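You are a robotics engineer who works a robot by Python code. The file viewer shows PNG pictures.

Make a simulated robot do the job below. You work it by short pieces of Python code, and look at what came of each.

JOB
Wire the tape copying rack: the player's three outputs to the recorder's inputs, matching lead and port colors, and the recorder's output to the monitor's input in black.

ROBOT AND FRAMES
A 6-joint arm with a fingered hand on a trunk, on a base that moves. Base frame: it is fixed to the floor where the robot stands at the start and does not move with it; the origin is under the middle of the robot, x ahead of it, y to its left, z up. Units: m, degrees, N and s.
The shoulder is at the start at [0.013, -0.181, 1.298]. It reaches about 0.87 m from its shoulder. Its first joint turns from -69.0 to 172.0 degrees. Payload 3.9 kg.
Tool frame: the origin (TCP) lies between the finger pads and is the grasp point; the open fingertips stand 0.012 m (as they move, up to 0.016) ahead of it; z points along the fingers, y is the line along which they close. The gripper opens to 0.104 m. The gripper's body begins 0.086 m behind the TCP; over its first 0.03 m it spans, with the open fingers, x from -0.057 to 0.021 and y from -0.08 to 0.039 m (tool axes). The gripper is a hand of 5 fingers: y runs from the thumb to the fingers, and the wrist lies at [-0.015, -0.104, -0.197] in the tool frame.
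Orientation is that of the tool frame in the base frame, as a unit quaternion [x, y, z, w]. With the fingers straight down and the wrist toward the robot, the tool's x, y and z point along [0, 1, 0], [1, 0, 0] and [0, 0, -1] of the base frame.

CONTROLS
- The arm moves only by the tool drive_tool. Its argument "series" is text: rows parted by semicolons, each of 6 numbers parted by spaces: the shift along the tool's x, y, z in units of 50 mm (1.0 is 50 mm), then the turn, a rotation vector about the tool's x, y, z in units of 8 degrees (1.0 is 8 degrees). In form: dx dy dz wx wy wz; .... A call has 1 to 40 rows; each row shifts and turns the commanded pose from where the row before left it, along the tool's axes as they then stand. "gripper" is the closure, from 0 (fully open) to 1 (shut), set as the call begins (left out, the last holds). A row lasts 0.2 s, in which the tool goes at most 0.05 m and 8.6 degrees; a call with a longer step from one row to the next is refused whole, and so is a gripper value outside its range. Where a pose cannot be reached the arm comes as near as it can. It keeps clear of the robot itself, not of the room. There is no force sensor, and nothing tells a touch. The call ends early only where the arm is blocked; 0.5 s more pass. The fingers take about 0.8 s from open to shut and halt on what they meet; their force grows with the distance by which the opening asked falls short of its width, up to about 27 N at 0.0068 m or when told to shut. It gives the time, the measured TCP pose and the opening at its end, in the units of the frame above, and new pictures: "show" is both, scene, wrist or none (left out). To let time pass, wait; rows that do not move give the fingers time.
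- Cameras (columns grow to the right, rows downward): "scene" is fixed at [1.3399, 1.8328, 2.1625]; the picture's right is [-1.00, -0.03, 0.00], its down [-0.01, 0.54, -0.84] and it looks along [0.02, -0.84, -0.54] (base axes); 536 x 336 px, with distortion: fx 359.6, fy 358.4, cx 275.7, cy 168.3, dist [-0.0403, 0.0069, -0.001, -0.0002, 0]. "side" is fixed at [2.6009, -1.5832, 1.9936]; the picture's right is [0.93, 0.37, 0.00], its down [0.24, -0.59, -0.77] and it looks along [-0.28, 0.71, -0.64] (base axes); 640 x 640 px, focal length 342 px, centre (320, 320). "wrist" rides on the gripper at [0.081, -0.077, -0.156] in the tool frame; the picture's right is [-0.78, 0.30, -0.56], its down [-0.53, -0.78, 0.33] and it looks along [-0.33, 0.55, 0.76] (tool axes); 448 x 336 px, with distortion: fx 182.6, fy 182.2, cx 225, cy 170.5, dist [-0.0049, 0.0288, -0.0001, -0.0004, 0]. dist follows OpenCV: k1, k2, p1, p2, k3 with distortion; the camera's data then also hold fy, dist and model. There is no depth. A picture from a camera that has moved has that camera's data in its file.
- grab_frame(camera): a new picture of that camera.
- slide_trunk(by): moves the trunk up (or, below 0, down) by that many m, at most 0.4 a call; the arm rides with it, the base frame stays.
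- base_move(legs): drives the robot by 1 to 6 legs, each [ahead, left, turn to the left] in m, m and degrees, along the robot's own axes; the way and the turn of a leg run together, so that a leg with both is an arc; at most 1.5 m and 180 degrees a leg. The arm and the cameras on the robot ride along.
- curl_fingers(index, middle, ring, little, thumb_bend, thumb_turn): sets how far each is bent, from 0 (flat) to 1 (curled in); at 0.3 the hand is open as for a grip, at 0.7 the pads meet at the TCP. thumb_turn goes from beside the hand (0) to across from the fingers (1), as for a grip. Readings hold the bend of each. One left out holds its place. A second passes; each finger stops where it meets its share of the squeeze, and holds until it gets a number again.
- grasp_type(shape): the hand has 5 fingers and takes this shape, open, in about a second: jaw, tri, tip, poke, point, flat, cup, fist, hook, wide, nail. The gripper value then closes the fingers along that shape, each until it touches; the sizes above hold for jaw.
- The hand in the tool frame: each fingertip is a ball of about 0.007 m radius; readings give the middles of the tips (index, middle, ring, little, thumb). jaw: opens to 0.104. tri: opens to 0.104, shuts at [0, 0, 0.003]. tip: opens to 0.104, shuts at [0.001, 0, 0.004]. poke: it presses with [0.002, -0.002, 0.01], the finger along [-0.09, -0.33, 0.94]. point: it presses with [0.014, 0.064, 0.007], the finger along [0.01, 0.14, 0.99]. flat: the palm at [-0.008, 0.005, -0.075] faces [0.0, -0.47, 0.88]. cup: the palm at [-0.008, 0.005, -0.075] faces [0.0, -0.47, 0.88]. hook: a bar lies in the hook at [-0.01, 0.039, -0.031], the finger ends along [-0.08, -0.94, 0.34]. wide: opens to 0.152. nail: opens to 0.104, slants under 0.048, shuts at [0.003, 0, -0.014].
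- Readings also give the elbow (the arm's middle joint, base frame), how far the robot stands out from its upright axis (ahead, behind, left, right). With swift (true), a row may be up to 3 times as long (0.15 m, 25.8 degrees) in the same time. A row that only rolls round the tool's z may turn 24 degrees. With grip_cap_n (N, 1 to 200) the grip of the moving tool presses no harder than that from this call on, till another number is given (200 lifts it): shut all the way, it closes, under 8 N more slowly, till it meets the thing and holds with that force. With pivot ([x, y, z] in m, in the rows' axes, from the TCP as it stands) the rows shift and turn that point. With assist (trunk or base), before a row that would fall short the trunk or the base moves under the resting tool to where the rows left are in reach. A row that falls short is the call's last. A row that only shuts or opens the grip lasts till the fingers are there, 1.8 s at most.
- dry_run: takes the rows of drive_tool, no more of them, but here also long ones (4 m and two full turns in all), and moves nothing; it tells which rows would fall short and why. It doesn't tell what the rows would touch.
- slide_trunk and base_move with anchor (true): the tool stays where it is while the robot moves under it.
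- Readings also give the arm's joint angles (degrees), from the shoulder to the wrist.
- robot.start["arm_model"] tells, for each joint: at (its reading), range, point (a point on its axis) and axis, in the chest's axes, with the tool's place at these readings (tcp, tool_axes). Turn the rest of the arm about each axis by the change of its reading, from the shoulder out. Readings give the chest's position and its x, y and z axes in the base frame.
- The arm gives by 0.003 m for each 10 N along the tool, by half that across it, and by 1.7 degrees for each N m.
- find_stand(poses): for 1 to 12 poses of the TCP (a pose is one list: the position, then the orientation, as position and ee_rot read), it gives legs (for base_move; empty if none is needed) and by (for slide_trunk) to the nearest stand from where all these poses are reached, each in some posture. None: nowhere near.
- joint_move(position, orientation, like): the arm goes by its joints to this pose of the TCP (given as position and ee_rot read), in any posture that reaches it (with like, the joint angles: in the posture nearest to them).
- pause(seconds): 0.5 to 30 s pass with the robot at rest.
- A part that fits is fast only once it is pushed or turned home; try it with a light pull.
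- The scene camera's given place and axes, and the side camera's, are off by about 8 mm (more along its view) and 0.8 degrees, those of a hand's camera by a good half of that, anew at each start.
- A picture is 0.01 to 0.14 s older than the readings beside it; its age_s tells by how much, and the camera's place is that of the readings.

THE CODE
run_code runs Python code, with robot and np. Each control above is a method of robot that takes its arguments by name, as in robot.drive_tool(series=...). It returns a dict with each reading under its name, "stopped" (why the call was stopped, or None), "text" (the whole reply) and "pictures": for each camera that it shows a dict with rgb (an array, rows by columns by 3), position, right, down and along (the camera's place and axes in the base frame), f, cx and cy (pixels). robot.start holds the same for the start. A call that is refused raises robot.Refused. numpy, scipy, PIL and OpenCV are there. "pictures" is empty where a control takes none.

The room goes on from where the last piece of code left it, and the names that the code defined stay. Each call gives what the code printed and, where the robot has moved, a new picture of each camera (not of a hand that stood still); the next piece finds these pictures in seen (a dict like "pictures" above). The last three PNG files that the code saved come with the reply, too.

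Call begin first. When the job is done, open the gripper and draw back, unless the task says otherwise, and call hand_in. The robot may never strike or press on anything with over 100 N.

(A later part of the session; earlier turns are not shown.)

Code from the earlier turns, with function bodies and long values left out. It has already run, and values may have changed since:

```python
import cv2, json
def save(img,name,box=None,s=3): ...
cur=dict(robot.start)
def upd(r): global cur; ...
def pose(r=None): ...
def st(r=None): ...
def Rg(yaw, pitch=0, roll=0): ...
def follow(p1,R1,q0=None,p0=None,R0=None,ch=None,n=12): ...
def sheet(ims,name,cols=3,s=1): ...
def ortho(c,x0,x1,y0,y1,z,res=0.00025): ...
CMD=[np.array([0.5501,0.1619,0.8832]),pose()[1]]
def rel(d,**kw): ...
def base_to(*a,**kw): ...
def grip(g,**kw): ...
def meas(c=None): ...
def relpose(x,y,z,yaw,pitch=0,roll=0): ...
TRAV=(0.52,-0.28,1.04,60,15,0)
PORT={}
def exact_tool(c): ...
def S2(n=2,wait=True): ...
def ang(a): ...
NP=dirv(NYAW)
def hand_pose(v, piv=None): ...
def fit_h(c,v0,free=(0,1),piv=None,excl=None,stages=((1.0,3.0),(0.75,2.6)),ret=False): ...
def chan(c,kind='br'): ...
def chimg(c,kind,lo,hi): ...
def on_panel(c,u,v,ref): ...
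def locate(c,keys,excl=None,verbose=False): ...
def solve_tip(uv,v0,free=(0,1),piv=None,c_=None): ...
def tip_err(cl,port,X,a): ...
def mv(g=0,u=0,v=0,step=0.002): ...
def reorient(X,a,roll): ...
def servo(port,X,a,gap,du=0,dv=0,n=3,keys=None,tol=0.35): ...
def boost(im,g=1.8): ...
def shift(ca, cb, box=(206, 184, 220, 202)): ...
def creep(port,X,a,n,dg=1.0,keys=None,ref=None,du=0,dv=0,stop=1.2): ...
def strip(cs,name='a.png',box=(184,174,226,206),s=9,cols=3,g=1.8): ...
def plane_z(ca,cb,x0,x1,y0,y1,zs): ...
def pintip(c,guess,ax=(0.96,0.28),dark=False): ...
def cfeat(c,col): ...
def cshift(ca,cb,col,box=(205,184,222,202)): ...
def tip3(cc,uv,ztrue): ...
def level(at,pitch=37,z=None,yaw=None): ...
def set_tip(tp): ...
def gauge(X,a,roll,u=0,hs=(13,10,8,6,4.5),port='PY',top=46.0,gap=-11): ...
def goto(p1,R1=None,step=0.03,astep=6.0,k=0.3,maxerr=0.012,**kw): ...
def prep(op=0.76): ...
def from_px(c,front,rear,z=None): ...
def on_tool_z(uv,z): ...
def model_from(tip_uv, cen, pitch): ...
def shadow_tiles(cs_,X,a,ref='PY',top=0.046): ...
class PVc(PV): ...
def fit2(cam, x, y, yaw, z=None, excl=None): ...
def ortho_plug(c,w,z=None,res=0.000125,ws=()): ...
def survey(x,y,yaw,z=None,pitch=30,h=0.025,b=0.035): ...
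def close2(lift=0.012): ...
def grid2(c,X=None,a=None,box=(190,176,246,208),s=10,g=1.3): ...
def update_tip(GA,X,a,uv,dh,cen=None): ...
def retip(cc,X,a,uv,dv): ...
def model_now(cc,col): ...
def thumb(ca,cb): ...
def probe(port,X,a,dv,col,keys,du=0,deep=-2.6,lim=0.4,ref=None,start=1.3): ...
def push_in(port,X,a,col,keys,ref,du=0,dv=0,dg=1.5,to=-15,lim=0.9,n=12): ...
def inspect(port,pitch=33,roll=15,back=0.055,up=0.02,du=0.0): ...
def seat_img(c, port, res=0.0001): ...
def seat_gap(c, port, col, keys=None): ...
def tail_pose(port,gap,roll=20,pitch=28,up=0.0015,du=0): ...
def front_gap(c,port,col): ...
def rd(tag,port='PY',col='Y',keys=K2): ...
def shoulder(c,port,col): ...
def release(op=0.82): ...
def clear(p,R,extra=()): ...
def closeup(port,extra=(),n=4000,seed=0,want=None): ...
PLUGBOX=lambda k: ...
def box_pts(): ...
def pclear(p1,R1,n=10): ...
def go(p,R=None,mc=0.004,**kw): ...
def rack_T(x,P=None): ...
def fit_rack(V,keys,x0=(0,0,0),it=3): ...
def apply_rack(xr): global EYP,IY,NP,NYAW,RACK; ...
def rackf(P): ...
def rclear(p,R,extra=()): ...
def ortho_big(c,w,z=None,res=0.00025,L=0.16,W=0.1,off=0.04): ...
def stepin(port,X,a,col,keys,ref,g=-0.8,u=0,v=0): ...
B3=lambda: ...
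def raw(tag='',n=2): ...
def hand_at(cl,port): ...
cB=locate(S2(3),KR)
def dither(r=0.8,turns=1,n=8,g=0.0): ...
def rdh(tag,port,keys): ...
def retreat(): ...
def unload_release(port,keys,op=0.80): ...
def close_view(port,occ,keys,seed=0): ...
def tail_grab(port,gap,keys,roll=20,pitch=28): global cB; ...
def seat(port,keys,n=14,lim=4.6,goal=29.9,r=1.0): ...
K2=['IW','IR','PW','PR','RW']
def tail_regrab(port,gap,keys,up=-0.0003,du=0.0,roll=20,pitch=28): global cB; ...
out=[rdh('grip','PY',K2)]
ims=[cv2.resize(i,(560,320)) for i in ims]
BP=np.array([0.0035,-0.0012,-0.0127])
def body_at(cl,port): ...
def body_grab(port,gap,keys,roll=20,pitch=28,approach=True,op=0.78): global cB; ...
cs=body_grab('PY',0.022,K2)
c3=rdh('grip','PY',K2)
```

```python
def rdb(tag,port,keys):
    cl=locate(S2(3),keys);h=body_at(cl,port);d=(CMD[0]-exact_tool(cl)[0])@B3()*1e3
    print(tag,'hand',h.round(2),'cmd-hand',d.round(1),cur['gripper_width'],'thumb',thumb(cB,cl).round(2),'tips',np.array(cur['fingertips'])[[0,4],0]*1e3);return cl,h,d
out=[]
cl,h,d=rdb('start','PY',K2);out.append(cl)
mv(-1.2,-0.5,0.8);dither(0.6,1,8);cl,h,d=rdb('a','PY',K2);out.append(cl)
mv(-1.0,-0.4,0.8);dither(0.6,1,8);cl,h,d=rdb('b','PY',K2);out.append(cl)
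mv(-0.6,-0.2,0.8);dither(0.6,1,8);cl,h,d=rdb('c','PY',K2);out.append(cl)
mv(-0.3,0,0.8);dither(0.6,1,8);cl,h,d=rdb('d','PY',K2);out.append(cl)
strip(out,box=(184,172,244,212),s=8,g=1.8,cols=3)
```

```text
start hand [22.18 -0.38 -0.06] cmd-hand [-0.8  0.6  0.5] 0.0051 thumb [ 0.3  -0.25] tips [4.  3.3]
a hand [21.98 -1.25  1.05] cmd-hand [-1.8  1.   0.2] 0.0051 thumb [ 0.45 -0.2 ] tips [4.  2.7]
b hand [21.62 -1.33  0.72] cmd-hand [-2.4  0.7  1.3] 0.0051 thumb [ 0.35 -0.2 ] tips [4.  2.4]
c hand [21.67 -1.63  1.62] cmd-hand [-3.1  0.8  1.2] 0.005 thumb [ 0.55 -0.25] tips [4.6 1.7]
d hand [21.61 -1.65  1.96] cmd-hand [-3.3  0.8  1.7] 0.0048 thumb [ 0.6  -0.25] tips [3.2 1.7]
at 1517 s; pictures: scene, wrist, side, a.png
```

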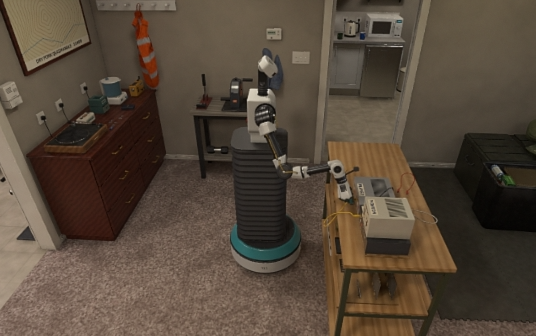

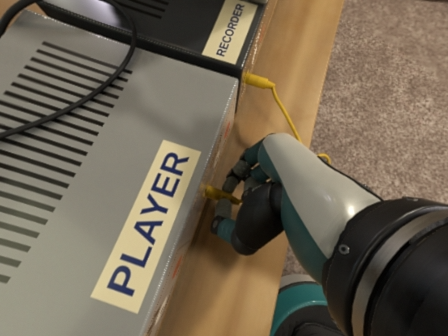

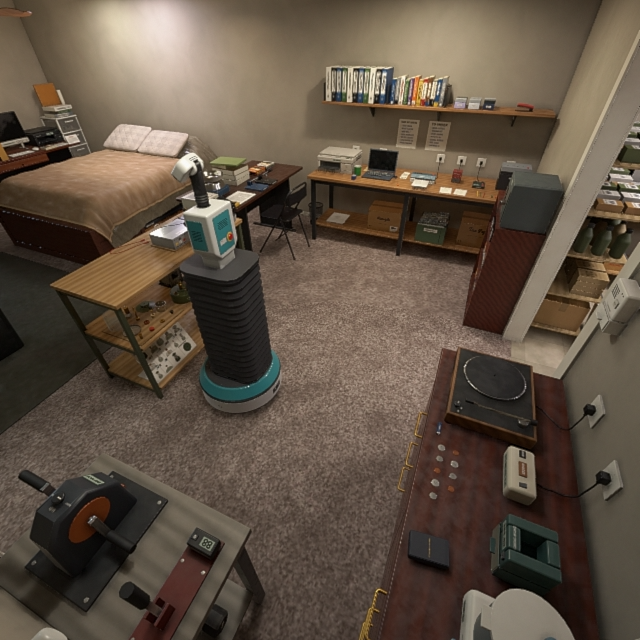

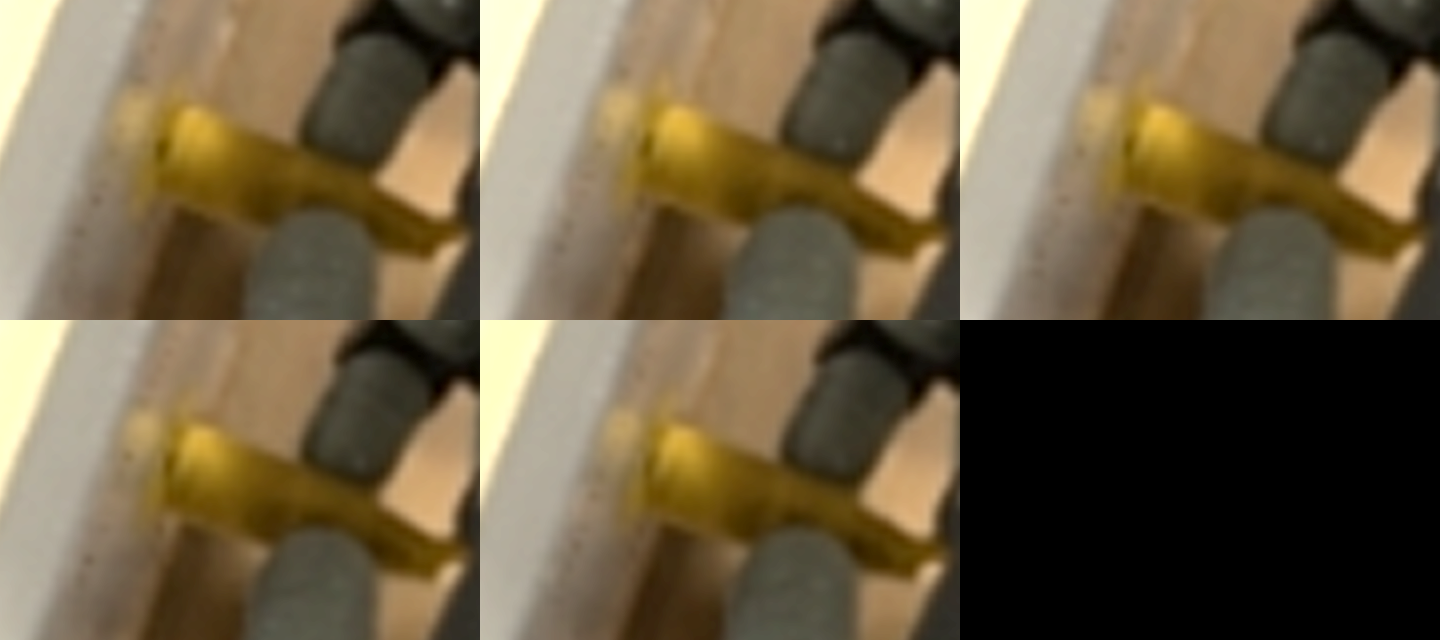

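```python
out=[]
mv(0,0.9,-1.3);grip(1.0,grip_cap_n=22);upd(robot.pause(seconds=0.5))
cl,h,d=rdb('start','PY',K2);out.append(cl)
for i in range(5):
    dither(1.0,2,8,-0.8);cl,h,d=rdb('push%d'%i,'PY',K2);out.append(cl)
    if d[0]<-6.0 or h[0]<19.0: break
strip(out,box=(184,172,244,212),s=8,g=1.8,cols=3)
```

```text
start hand [21.29 -0.54  0.39] cmd-hand [-3.   0.6  2. ] 0.0053 thumb [ 0.85 -0.3 ] tips [3.8 1.7]
push0 hand [21.19 -1.03  0.05] cmd-hand [-3.7  1.   2.3] 0.0053 thumb [ 0.65 -0.4 ] tips [4.4 1.7]
push1 hand [20.83 -0.79  0.39] cmd-hand [-4.2  0.8  2. ] 0.0049 thumb [ 0.9 -0.4] tips [4.1 1.7]
push2 hand [20.55 -0.67 -0.21] cmd-hand [-4.7  0.7  2.6] 0.0049 thumb [ 0.65 -0.4 ] tips [4.4 1.7]
push3 hand [20.31 -0.63 -0.27] cmd-hand [-5.2  0.7  2.6] 0.0049 thumb [ 0.65 -0.35] tips [4.4 1.7]
push4 hand [19.7  -0.97 -0.53] cmd-hand [-5.4  1.   2.9] 0.0049 thumb [ 0.55 -0.5 ] tips [4.1 1.7]
at 1539 s; pictures: scene, wrist, side, a.png
```

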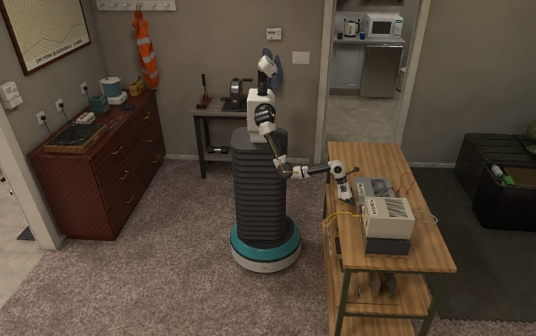

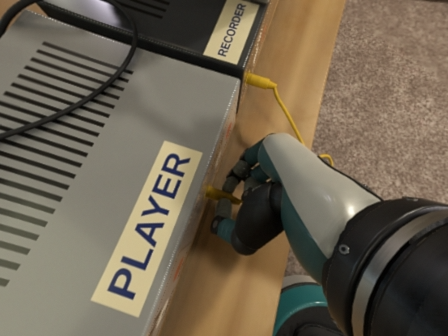

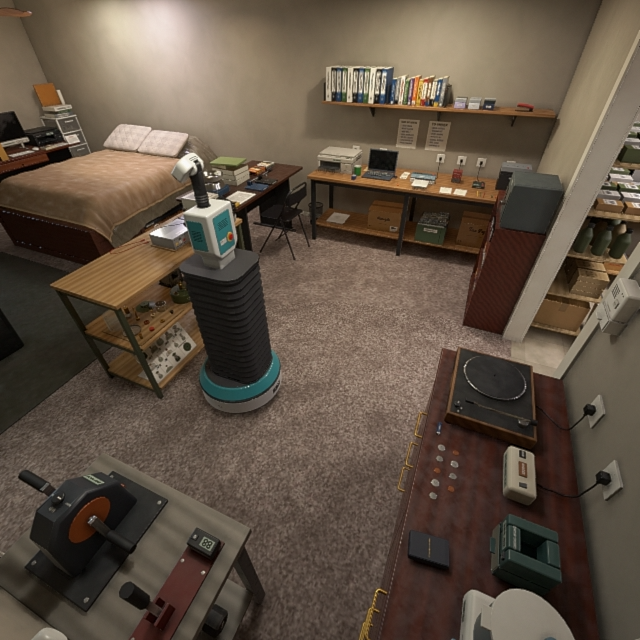

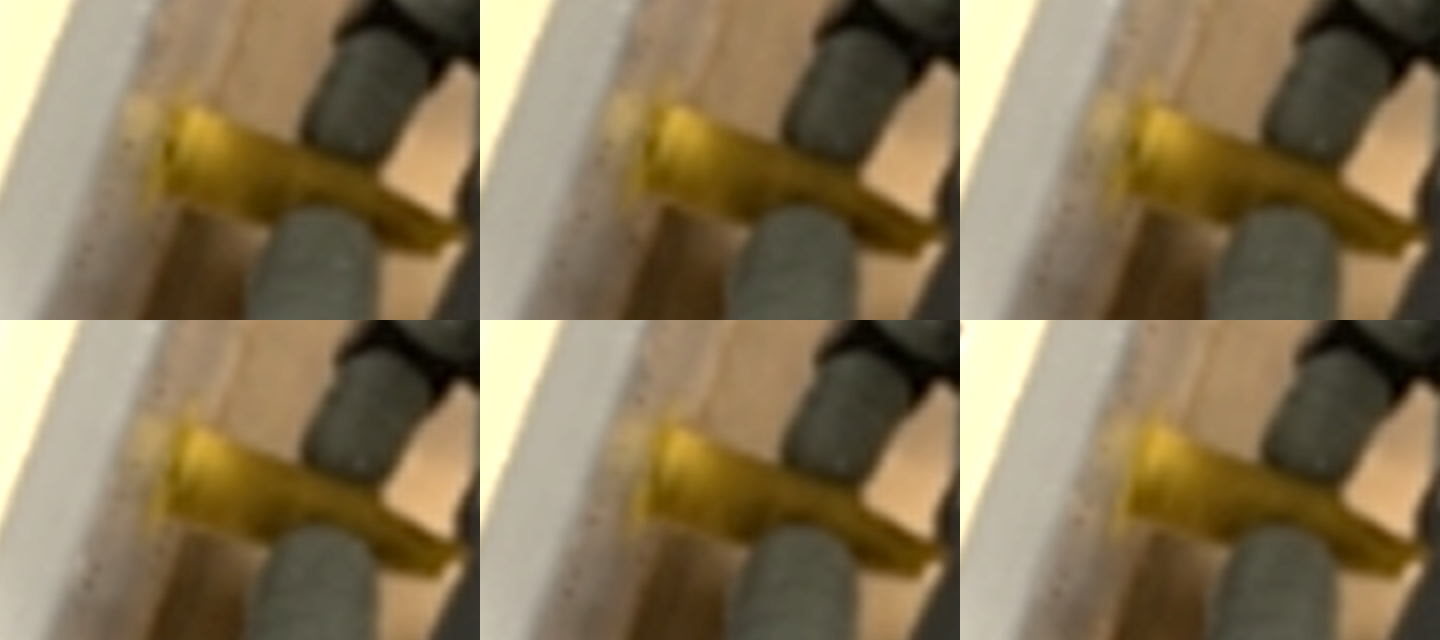

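```python
out=[]
for i in range(2):
    dither(1.0,2,8,-0.6);cl,h,d=rdb('push%d'%i,'PY',K2);out.append(cl)
    if d[0]<-6.3: break
def unload(port,keys,base=(-0.5,0.3,0.4)):
    cl=locate(S2(2),keys);d=(CMD[0]-exact_tool(cl)[0])@B3()*1e3-np.array(base)
    mv(-d[0]-0.3,-d[1],-d[2])
unload('PY',K2);rdb('unloaded','PY',K2)
release(0.78);upd(robot.pause(seconds=0.5));retreat();prep(0.8)
cl,ims=close_view('PY',['RY','PY'],K2)
ims=[cv2.resize(i,(560,320)) for i in ims]
sheet(ims,'a.png',2,1.3)
```

```text
push0 hand [19.17 -0.97 -0.39] cmd-hand [-5.5  1.   2.7] 0.0054 thumb [ 0.6  -0.55] tips [3.9 2.7]
push1 hand [19.1  -1.13 -0.01] cmd-hand [-6.   1.1  2.4] 0.0054 thumb [ 0.6  -0.55] tips [3.9 2.7]
unloaded hand [19.9  -1.47 -0.18] cmd-hand [-1.6  0.7  0.6] 0.0054 thumb [-0.05 -0.7 ] tips [3.9 2.7]
0.082 (np.float64(49.99417185585821), np.float64(214.11867216155179)) 0.021
at 1563 s; pictures: scene, wrist, side, a.png
```

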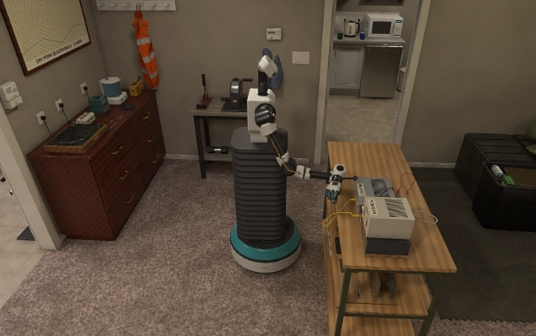

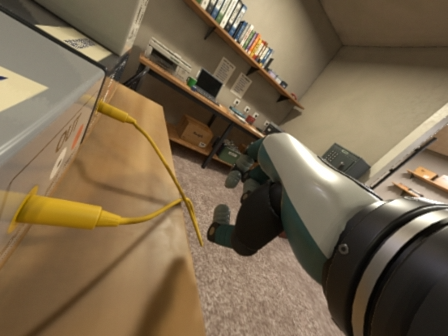

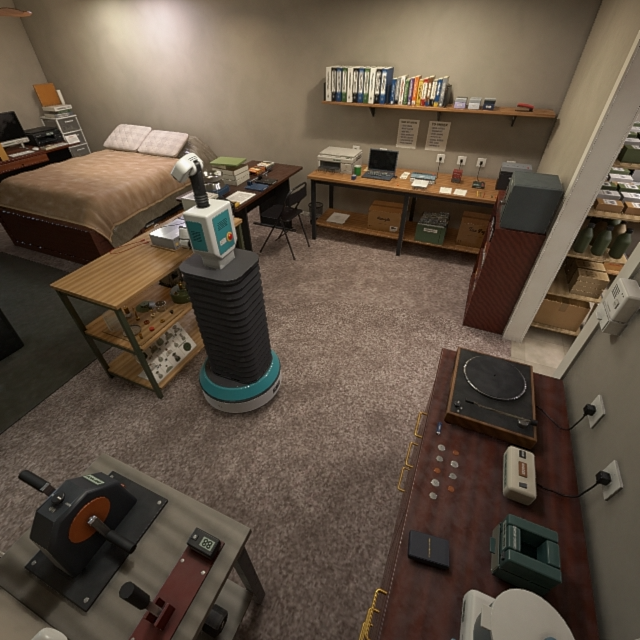

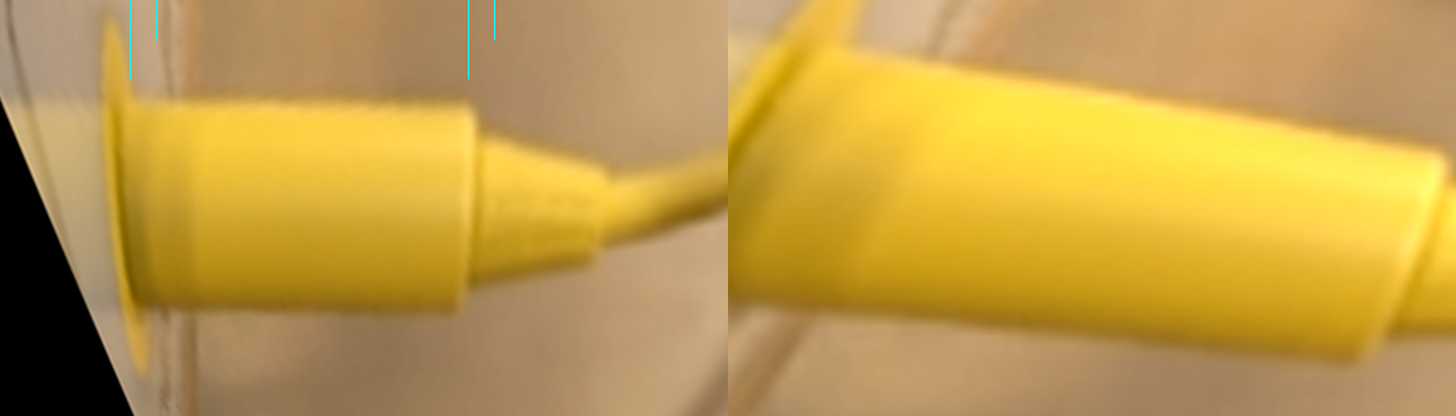

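```python
go(CMD[0]+[0.01,0,0.12],step=0.015)
go(np.array([1.0,0.12,1.06]),Rg(200,25,0),step=0.015,astep=4)
go(*relpose(*TRAV),step=0.02,astep=5)
base_to(1.5,-0.55,180)
base_to(1.32,-0.97,90)
base_to(0.7,-1.0,90)
base_to(0.0,-0.98,0)
st()
```

```text
base [1.4999, -0.5504, 179.8] tcp [0.9784, -0.2718, 1.0401]
base [1.3268, -0.9581, 90.6] tcp [1.5982, -0.4383, 1.0401]
base [0.7114, -1.0036, 89.7] tcp [0.9927, -0.4815, 1.0401]
base [-0.0031, -0.9837, 0.5] tcp [0.5168, -1.2575, 1.0421]
t 1594.8 p [ 0.5184 -1.2569  1.0432] x [0.469 0.845 0.259] z [ 0.13   0.224 -0.966] w 0.0205 q [27.3, 9.3, 0.0, 115.3, 2.3, -102.4, 34.6]
at 1595 s; pictures: scene, wrist, side
```

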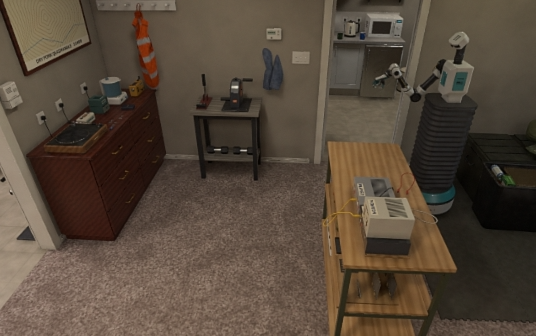

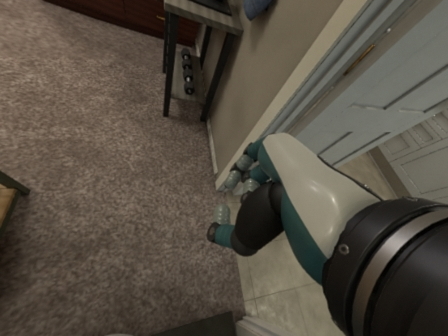

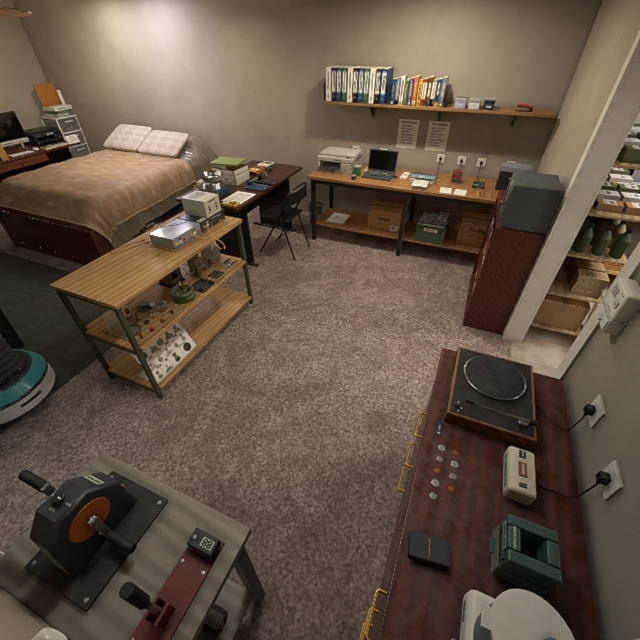

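```python
base_to(0.05,-0.3,0)
base_to(0.05,0.15,25)
p,R=np.array([0.60,0.10,1.05]),Rg(85,15,0)
go(p,R,step=0.02,astep=5)
c=S2(3);cV=c
save(boost(c['rgb'],1.2),'a.png',None,2.5)
im=ortho(c,0.42,0.85,-0.25,0.42,0.854,res=0.0006);save(boost(im,1.2),'b.png',None,1)
st()
```

```text
base [0.0459, -0.3035, 0.1] tcp [0.5697, -0.5799, 1.0427]
base [0.0539, 0.1526, 25.4] tcp [0.6418, 0.1287, 1.0426]
t 1606.4 p [0.6007 0.0963 1.0476] x [0.088 0.963 0.254] z [ 0.016  0.253 -0.967] w 0.0205 q [16.3, 26.1, 0.0, 129.9, 17.9, -104.3, 48.7]
at 1606 s; pictures: scene, wrist, side, a.png, b.png
```

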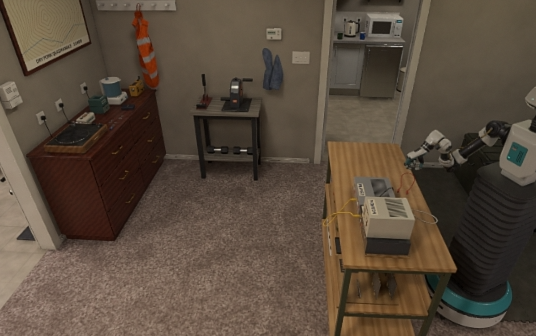

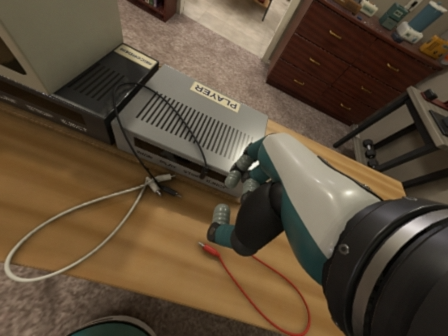

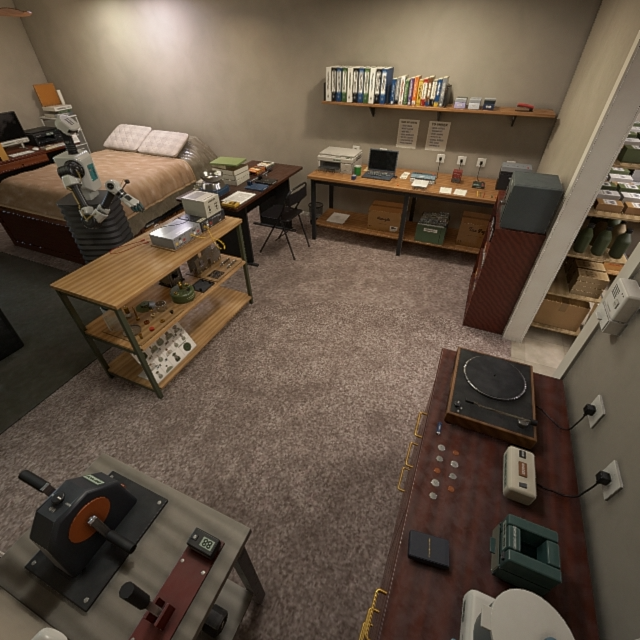

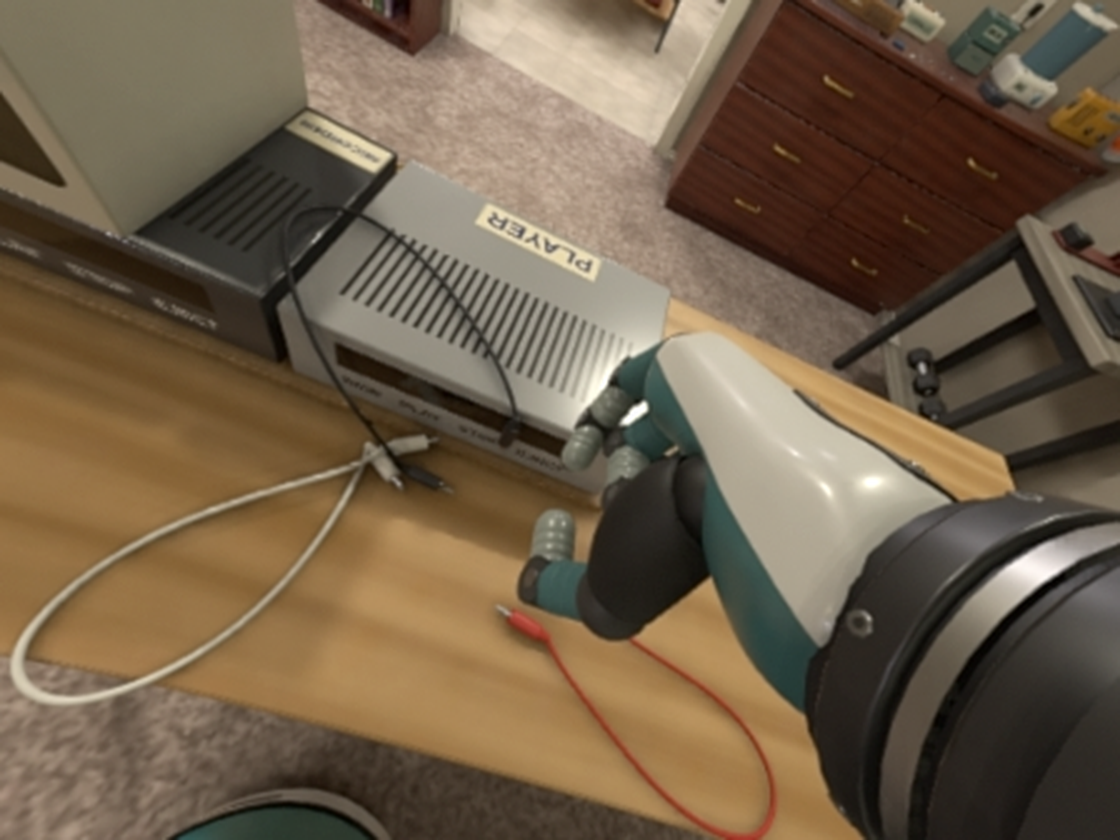

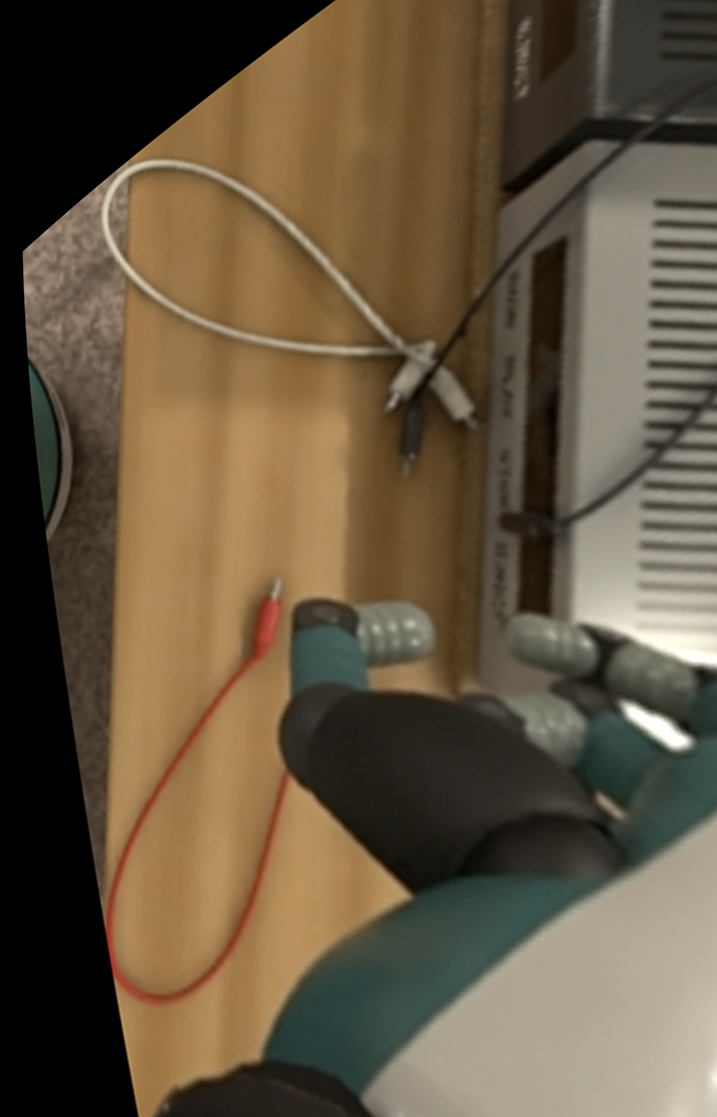

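```python
def tipR(yaw,pitch=0): return Rg(yaw,pitch,0)
def tip_at(x,y,z,R): return np.array([x,y,z])-R@np.array([0.003,0,-0.014])
base_to(0.05,0.07,0)
grip(1.0,grip_cap_n=3);upd(robot.curl_fingers(middle=1.0,ring=1.0,little=1.0));print(cur['fingertips'])
R=tipR(70,5)
p0=tip_at(0.53,-0.135,0.8585,R);p1=tip_at(0.63,-0.49,0.8585,R)
go(p0+[0,0,0.05],R,step=0.02,astep=5)
c=S2(2)
im=ortho(c,0.42,0.72,-0.25,0.1,0.852,res=0.0005);cv2.circle(im,(int((0.53-0.42)/0.0005),int((0.1+0.135)/0.0005)),5,(0,255,0),1);save(boost(im,1.2),'b.png',None,1)
q,m=follow(p0,R);print(q,m,follow(p1,R,q0=q,p0=p0,R0=R))
```

```text
base [0.0512, 0.0716, 0.1] tcp [0.5183, -0.2149, 1.047]
[[0.0039, 0.0039, -0.0142], [-0.0094, -0.0064, -0.0551], [-0.0242, -0.0085, -0.0613], [-0.0357, -0.0092, -0.0668], [0.0031, -0.0076, -0.0151]]
[  7.1538  -6.9704   0.     104.5946 -14.6679 -74.0555  19.7355] 14.698898853433889 (array([ 47.6768,  33.0485,   0.    ,  32.2954,  33.4666, -48.5484,
       -10.4654]), np.float64(22.05839254880046))
at 1616 s; pictures: scene, wrist, side, b.png
```

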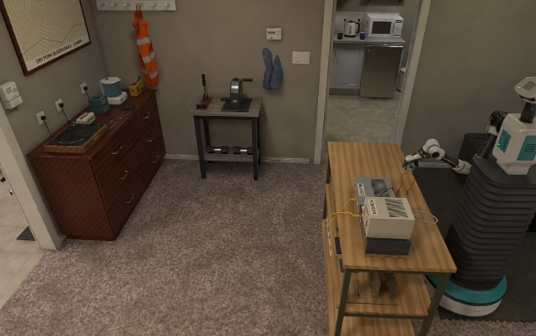

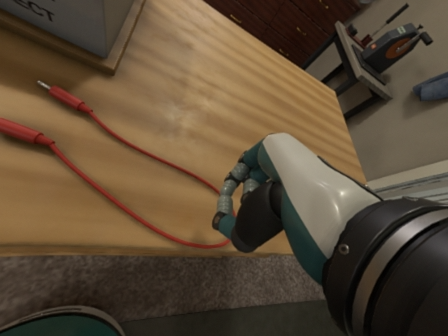

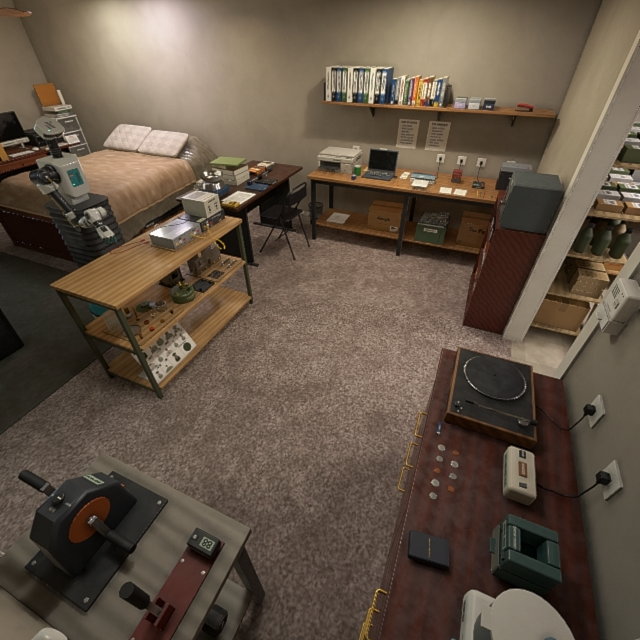

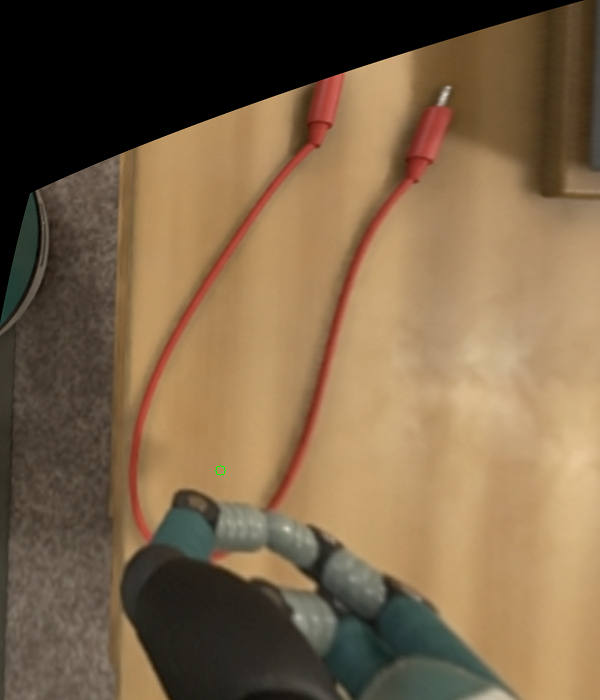

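```python
rel([0,0,0.03],step=0.01)
upd(robot.grasp_type(shape='poke'));print(cur['fingertips'])
FT=np.array(cur['fingertips'][0])
def tip_at(x,y,z,R): return np.array([x,y,z])-R@FT
def touch_down(x,y,R,z0=0.857,tol=0.0016):
    p=tip_at(x,y,z0,R);go(p+[0,0,0.03],R,step=0.015,astep=4);go(p+[0,0,0.005],R,step=0.008,k=0)
    es=[]
    for i in range(8):
        e=meas()[0][2]-CMD[0][2];es.append(round(e*1e3,1))
        if len(es)>2 and e>tol+np.median(es[:2])/1e3: break
        rel([0,0,-0.001])
    print('errs',es,'tip z',round((meas()[0]+R@FT)[2],4));return es
R=tipR(70,0)
es=touch_down(0.528,-0.14,R)
c=S2(2);save(boost(c['rgb'],1.2),'a.png',None,2)
```

```text
Traceback (most recent call last):
  File "code157", line 1, in <module>
    rel([0,0,0.03],step=0.01)
    ~~~^^^^^^^^^^^^^^^^^^^^^^
  File "code20", line 25, in rel
    kw.setdefault('k',0);kw.setdefault('step',0.005);return goto(CMD[0]+np.array(d),**kw)
                                                            ~~~~^^^^^^^^^^^^^^^^^^^^^^^^^
  File "code80", line 11, in goto
    if 'short' in d['text'] and 'none' not in d['text'].lower() and 'no row' not in d['text'].lower(): raise Exception('dry run: '+d['text'])
                                                                                                       ^^^^^^^^^^^^^^^^^^^^^^^^^^^^^^^^^^^^^^
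Exception: dry run: would fall short: row 2 (row 2: the arm would meet the robot's body; short by 0.004 m and 0.0 degrees; the last pose is in reach with the trunk moved by 0.05 m; with assist the robot looks for a place from which the rows are in reach)
fingertips at the last pose, as now bent (base frame): [[0.535, -0.133, 0.938], [0.519, -0.145, 0.98], [0.511, -0.16, 0.983], [0.507, -0.17, 0.987], [0.523, -0.13, 0.939]]
at 1616 s; pictures: scene, wrist, side
```

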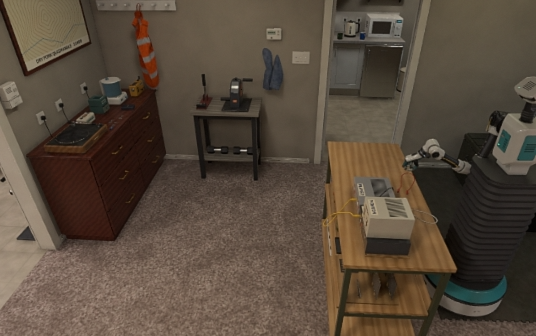

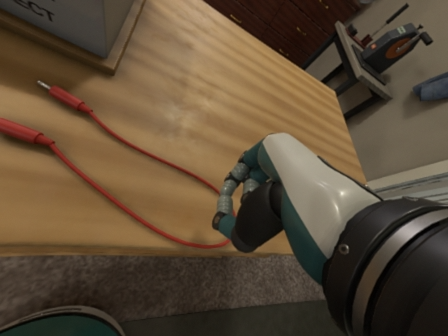

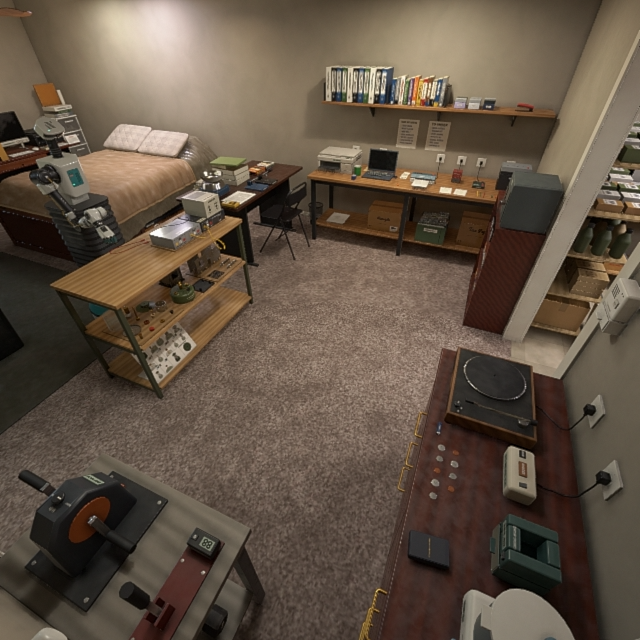

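```python
base_to(0.02,0.13,0)
rel([0.02,-0.05,0.03],step=0.01)
upd(robot.grasp_type(shape='poke'));print(cur['fingertips'])
FT=np.array(cur['fingertips'][0])
def tip_at(x,y,z,R): return np.array([x,y,z])-R@FT
def touch_down(x,y,R,z0=0.857,tol=0.0016):
    p=tip_at(x,y,z0,R);go(p+[0,0,0.03],R,step=0.015,astep=4);go(p+[0,0,0.005],R,step=0.008,k=0)
    es=[]
    for i in range(8):
        e=meas()[0][2]-CMD[0][2];es.append(round(e*1e3,1))
        if len(es)>2 and e>tol+np.median(es[:2])/1e3: break
        rel([0,0,-0.001])
    print('errs',es,'tip z',round((meas()[0]+R@FT)[2],4));return es
R=tipR(70,0)
es=touch_down(0.528,-0.14,R)
c=S2(2);save(boost(c['rgb'],1.2),'a.png',None,2)
```

```text
base [0.0164, 0.1295, 0.1] tcp [0.4985, -0.0752, 0.8948]
[[0.0021, 0.0058, 0.0053], [-0.0084, -0.0035, -0.0439], [-0.025, -0.0071, -0.0527], [-0.0379, -0.0082, -0.0554], [0.0098, 0.0011, -0.0391]]
errs [np.float64(0.6), np.float64(0.9), np.float64(0.7), np.float64(0.8), np.float64(-0.4), np.float64(0.5), np.float64(0.1), np.float64(0.7)] tip z 0.8547
at 1629 s; pictures: scene, wrist, side, a.png
```

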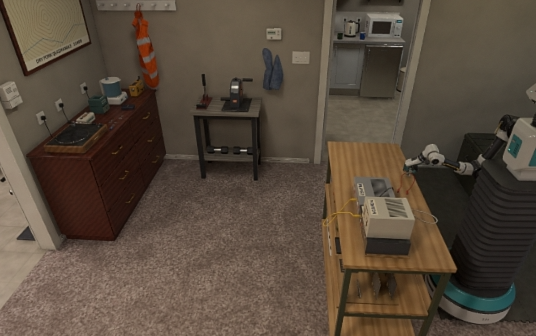

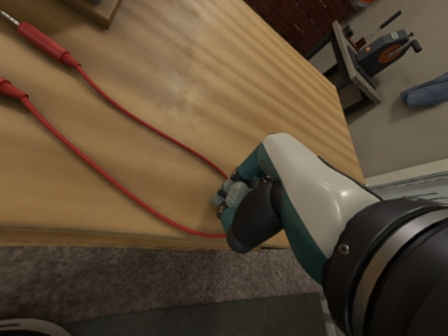

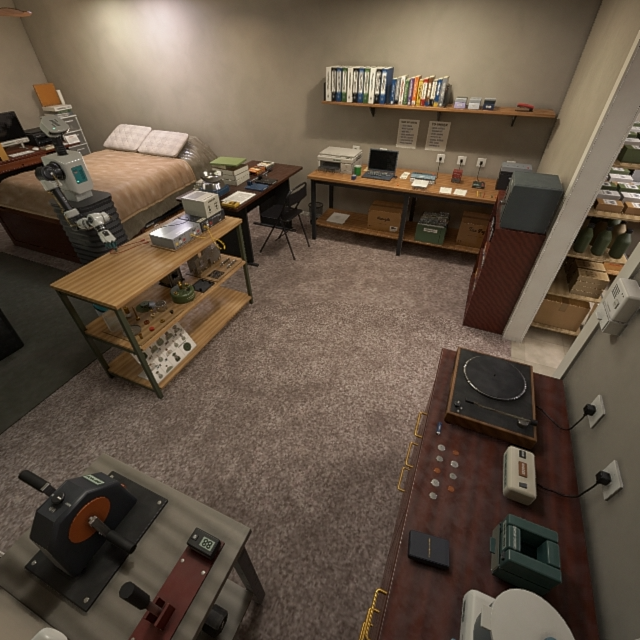

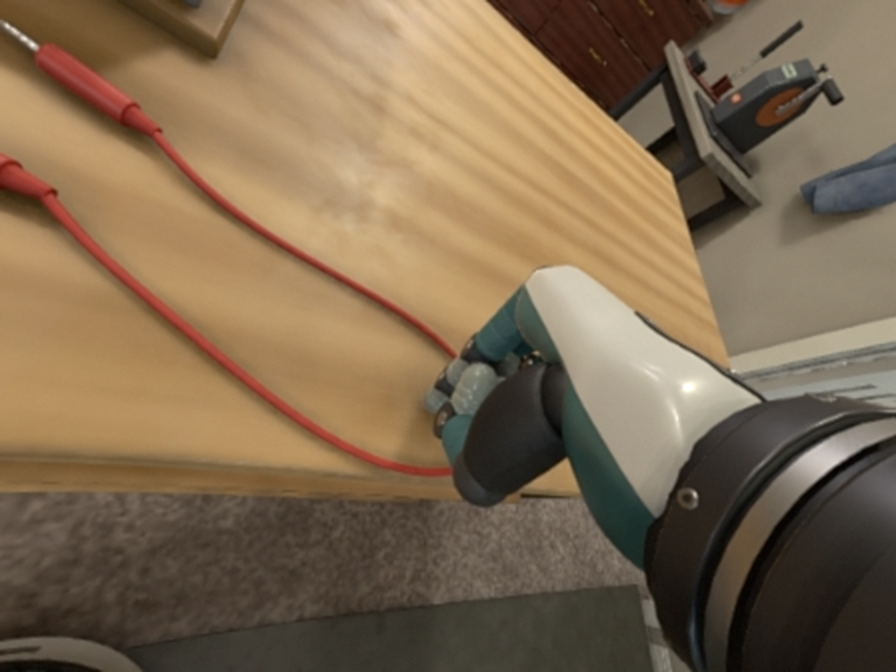

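```python
print(cur['fingertips'][0],FT)
rel([0,0,0.001])
z=CMD[0][2]
go(CMD[0]+[0.02,-0.09,0],step=0.008,k=0);c1=S2(1);print(pose()[0]-CMD[0],cur['fingertips'][0])
go(CMD[0]+[0.03,-0.11,0],step=0.008,k=0);c2=S2(1);print(pose()[0]-CMD[0],cur['fingertips'][0])
sheet([c1['rgb'],c2['rgb']],'a.png',2,1.5)
```

```text
[0.0025, 0.0006, 0.0034] [0.0021 0.0058 0.0053]
[-0.0008 -0.0003  0.0014] [0.0015, -0.001, 0.0031]
[-0.0011  0.0001  0.0023] [0.0019, 0.0025, 0.0045]
at 1637 s; pictures: scene, wrist, side, a.png
```

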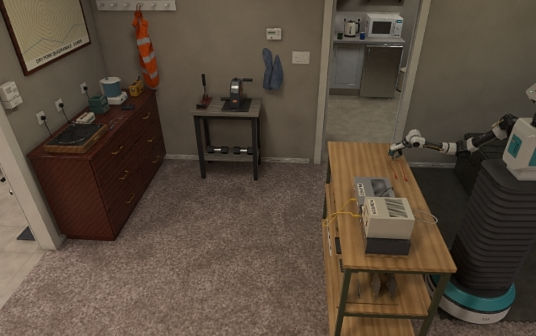

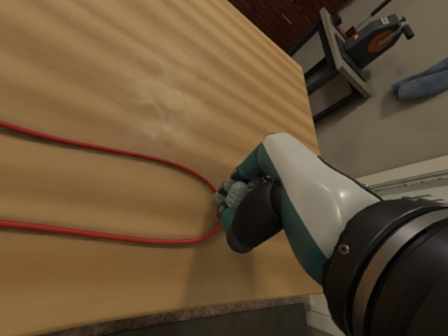

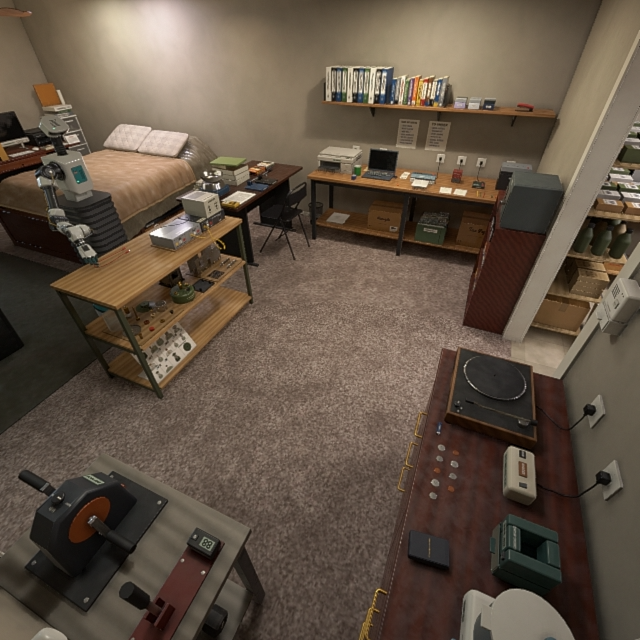

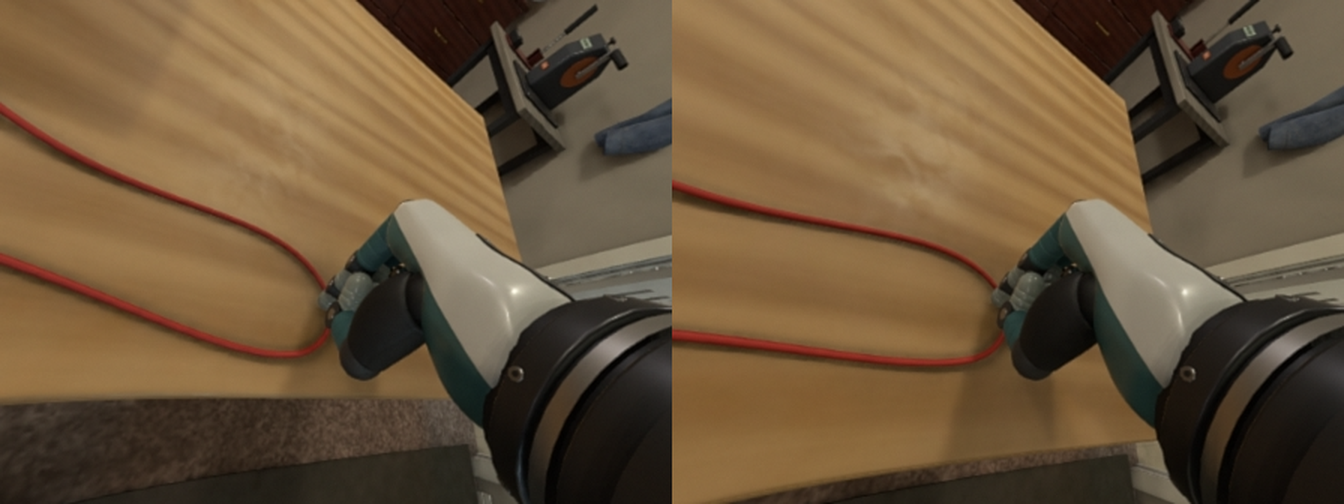

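```python
pt=CMD[0]+R@FT;print(pt)
rel([0,0.01,0.03],step=0.01)
base_to(0.05,-0.10,0)
def finger_down(x,y,R,z=0.8555):
    p=tip_at(x,y,z,R);go(p+[0,0,0.025],R,step=0.015,astep=4);go(p+[0,0,0.004],R,step=0.007,k=0.5);go(p,R,step=0.002,k=0);print('tip',cur['fingertips'][0],(pose()[0]-CMD[0]).round(4))
finger_down(pt[0]-0.003,pt[1]+0.025,R)
go(tip_at(0.60,-0.44,0.8555,R),step=0.008,k=0);print(pose()[0]-CMD[0],cur['fingertips'][0])
go(tip_at(0.61,-0.545,0.8555,R),step=0.008,k=0);print(pose()[0]-CMD[0],cur['fingertips'][0])
rel([0,0.01,0.0]);rel([0,0.0,0.04],step=0.01)
go(np.array([0.58,-0.42,1.02]),Rg(80,10,0),step=0.02)
c=S2(2)
im=ortho(c,0.42,0.85,-0.65,0.0,0.852,res=0.0007);save(boost(im,1.2),'b.png',None,1)
```

```text
[ 0.578 -0.34   0.855]
base [0.0533, -0.1005, 0.4] tcp [0.6052, -0.5601, 0.8902]
tip [0.0018, -0.0001, 0.0035] [ 0.0016 -0.      0.0004]
[0.0019 0.0002 0.0012] [0.0028, 0.0003, 0.0032]
[-0.0011  0.0001  0.0001] [0.0032, -0.0052, 0.001]
at 1660 s; pictures: scene, wrist, side, b.png
```

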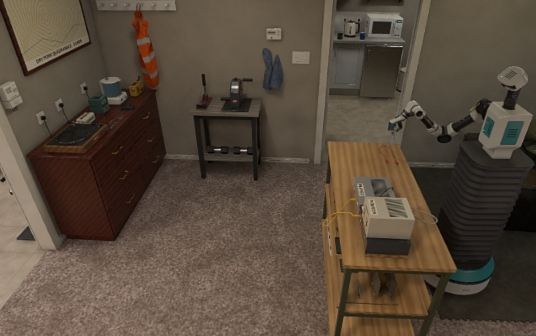

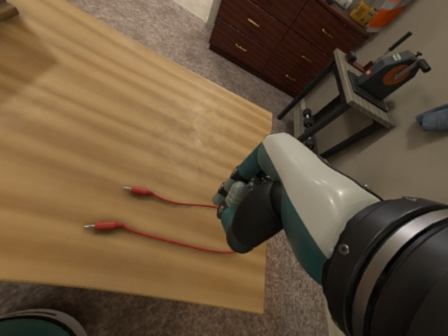

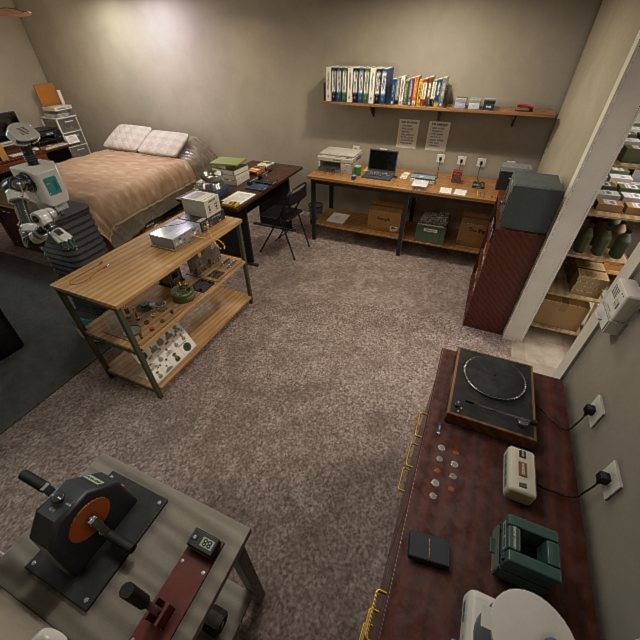

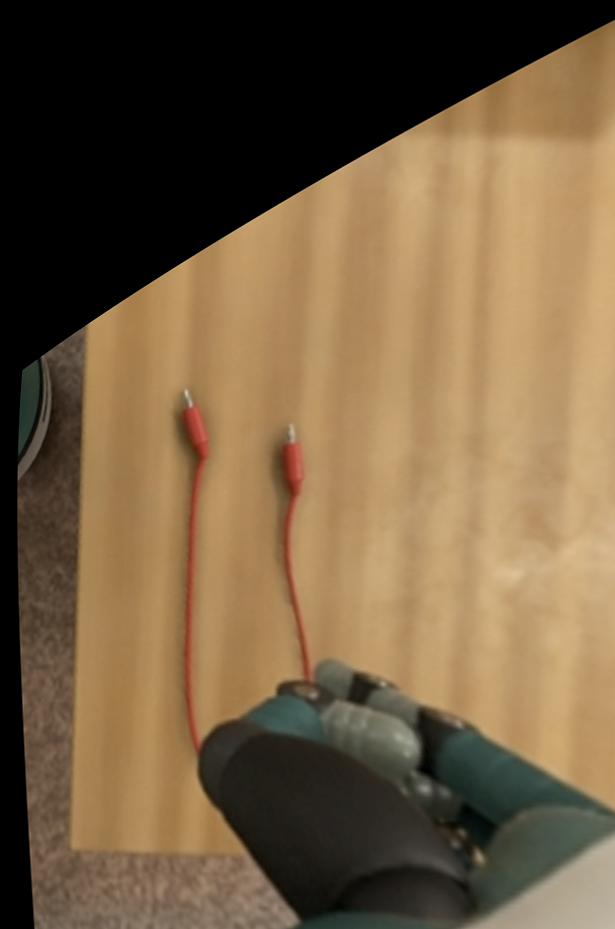

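```python
go(*relpose(0.52,-0.30,1.04,65,10,0),step=0.02)
base_to(-0.02,0.0,0)
base_to(-0.02,0.2,42)
R=tipR(110,0)
go(tip_at(0.53,0.25,0.96,R),R,step=0.015,astep=4)
c=S2(2)
im=ortho(c,0.42,0.78,0.08,0.62,0.852,res=0.0006);cv2.circle(im,(int((0.527-0.42)/0.0006),int((0.62-0.28)/0.0006)),5,(0,255,0),1);save(boost(im,1.2),'b.png',None,1)
p0=tip_at(0.527,0.28,0.8555,R);p1=tip_at(0.55,0.54,0.8555,R)
q,m=follow(p0,R);print(q,m,follow(p1,R,q0=q,p0=p0,R0=R))
```

```text
base [-0.0239, 0.0015, 0.3] tcp [0.5007, -0.2948, 1.0405]
base [-0.0163, 0.2043, 41.7] tcp [0.5684, 0.3244, 1.0425]
[  1.4188  15.1666   0.     112.2682   0.8625 -77.877   27.0166] 18.30986606040686 (array([ 35.937 , -13.404 ,   0.    ,  63.6309, -27.6983, -65.599 ,
        30.5984]), np.float64(9.596022884969972))
at 1670 s; pictures: scene, wrist, side, b.png
```

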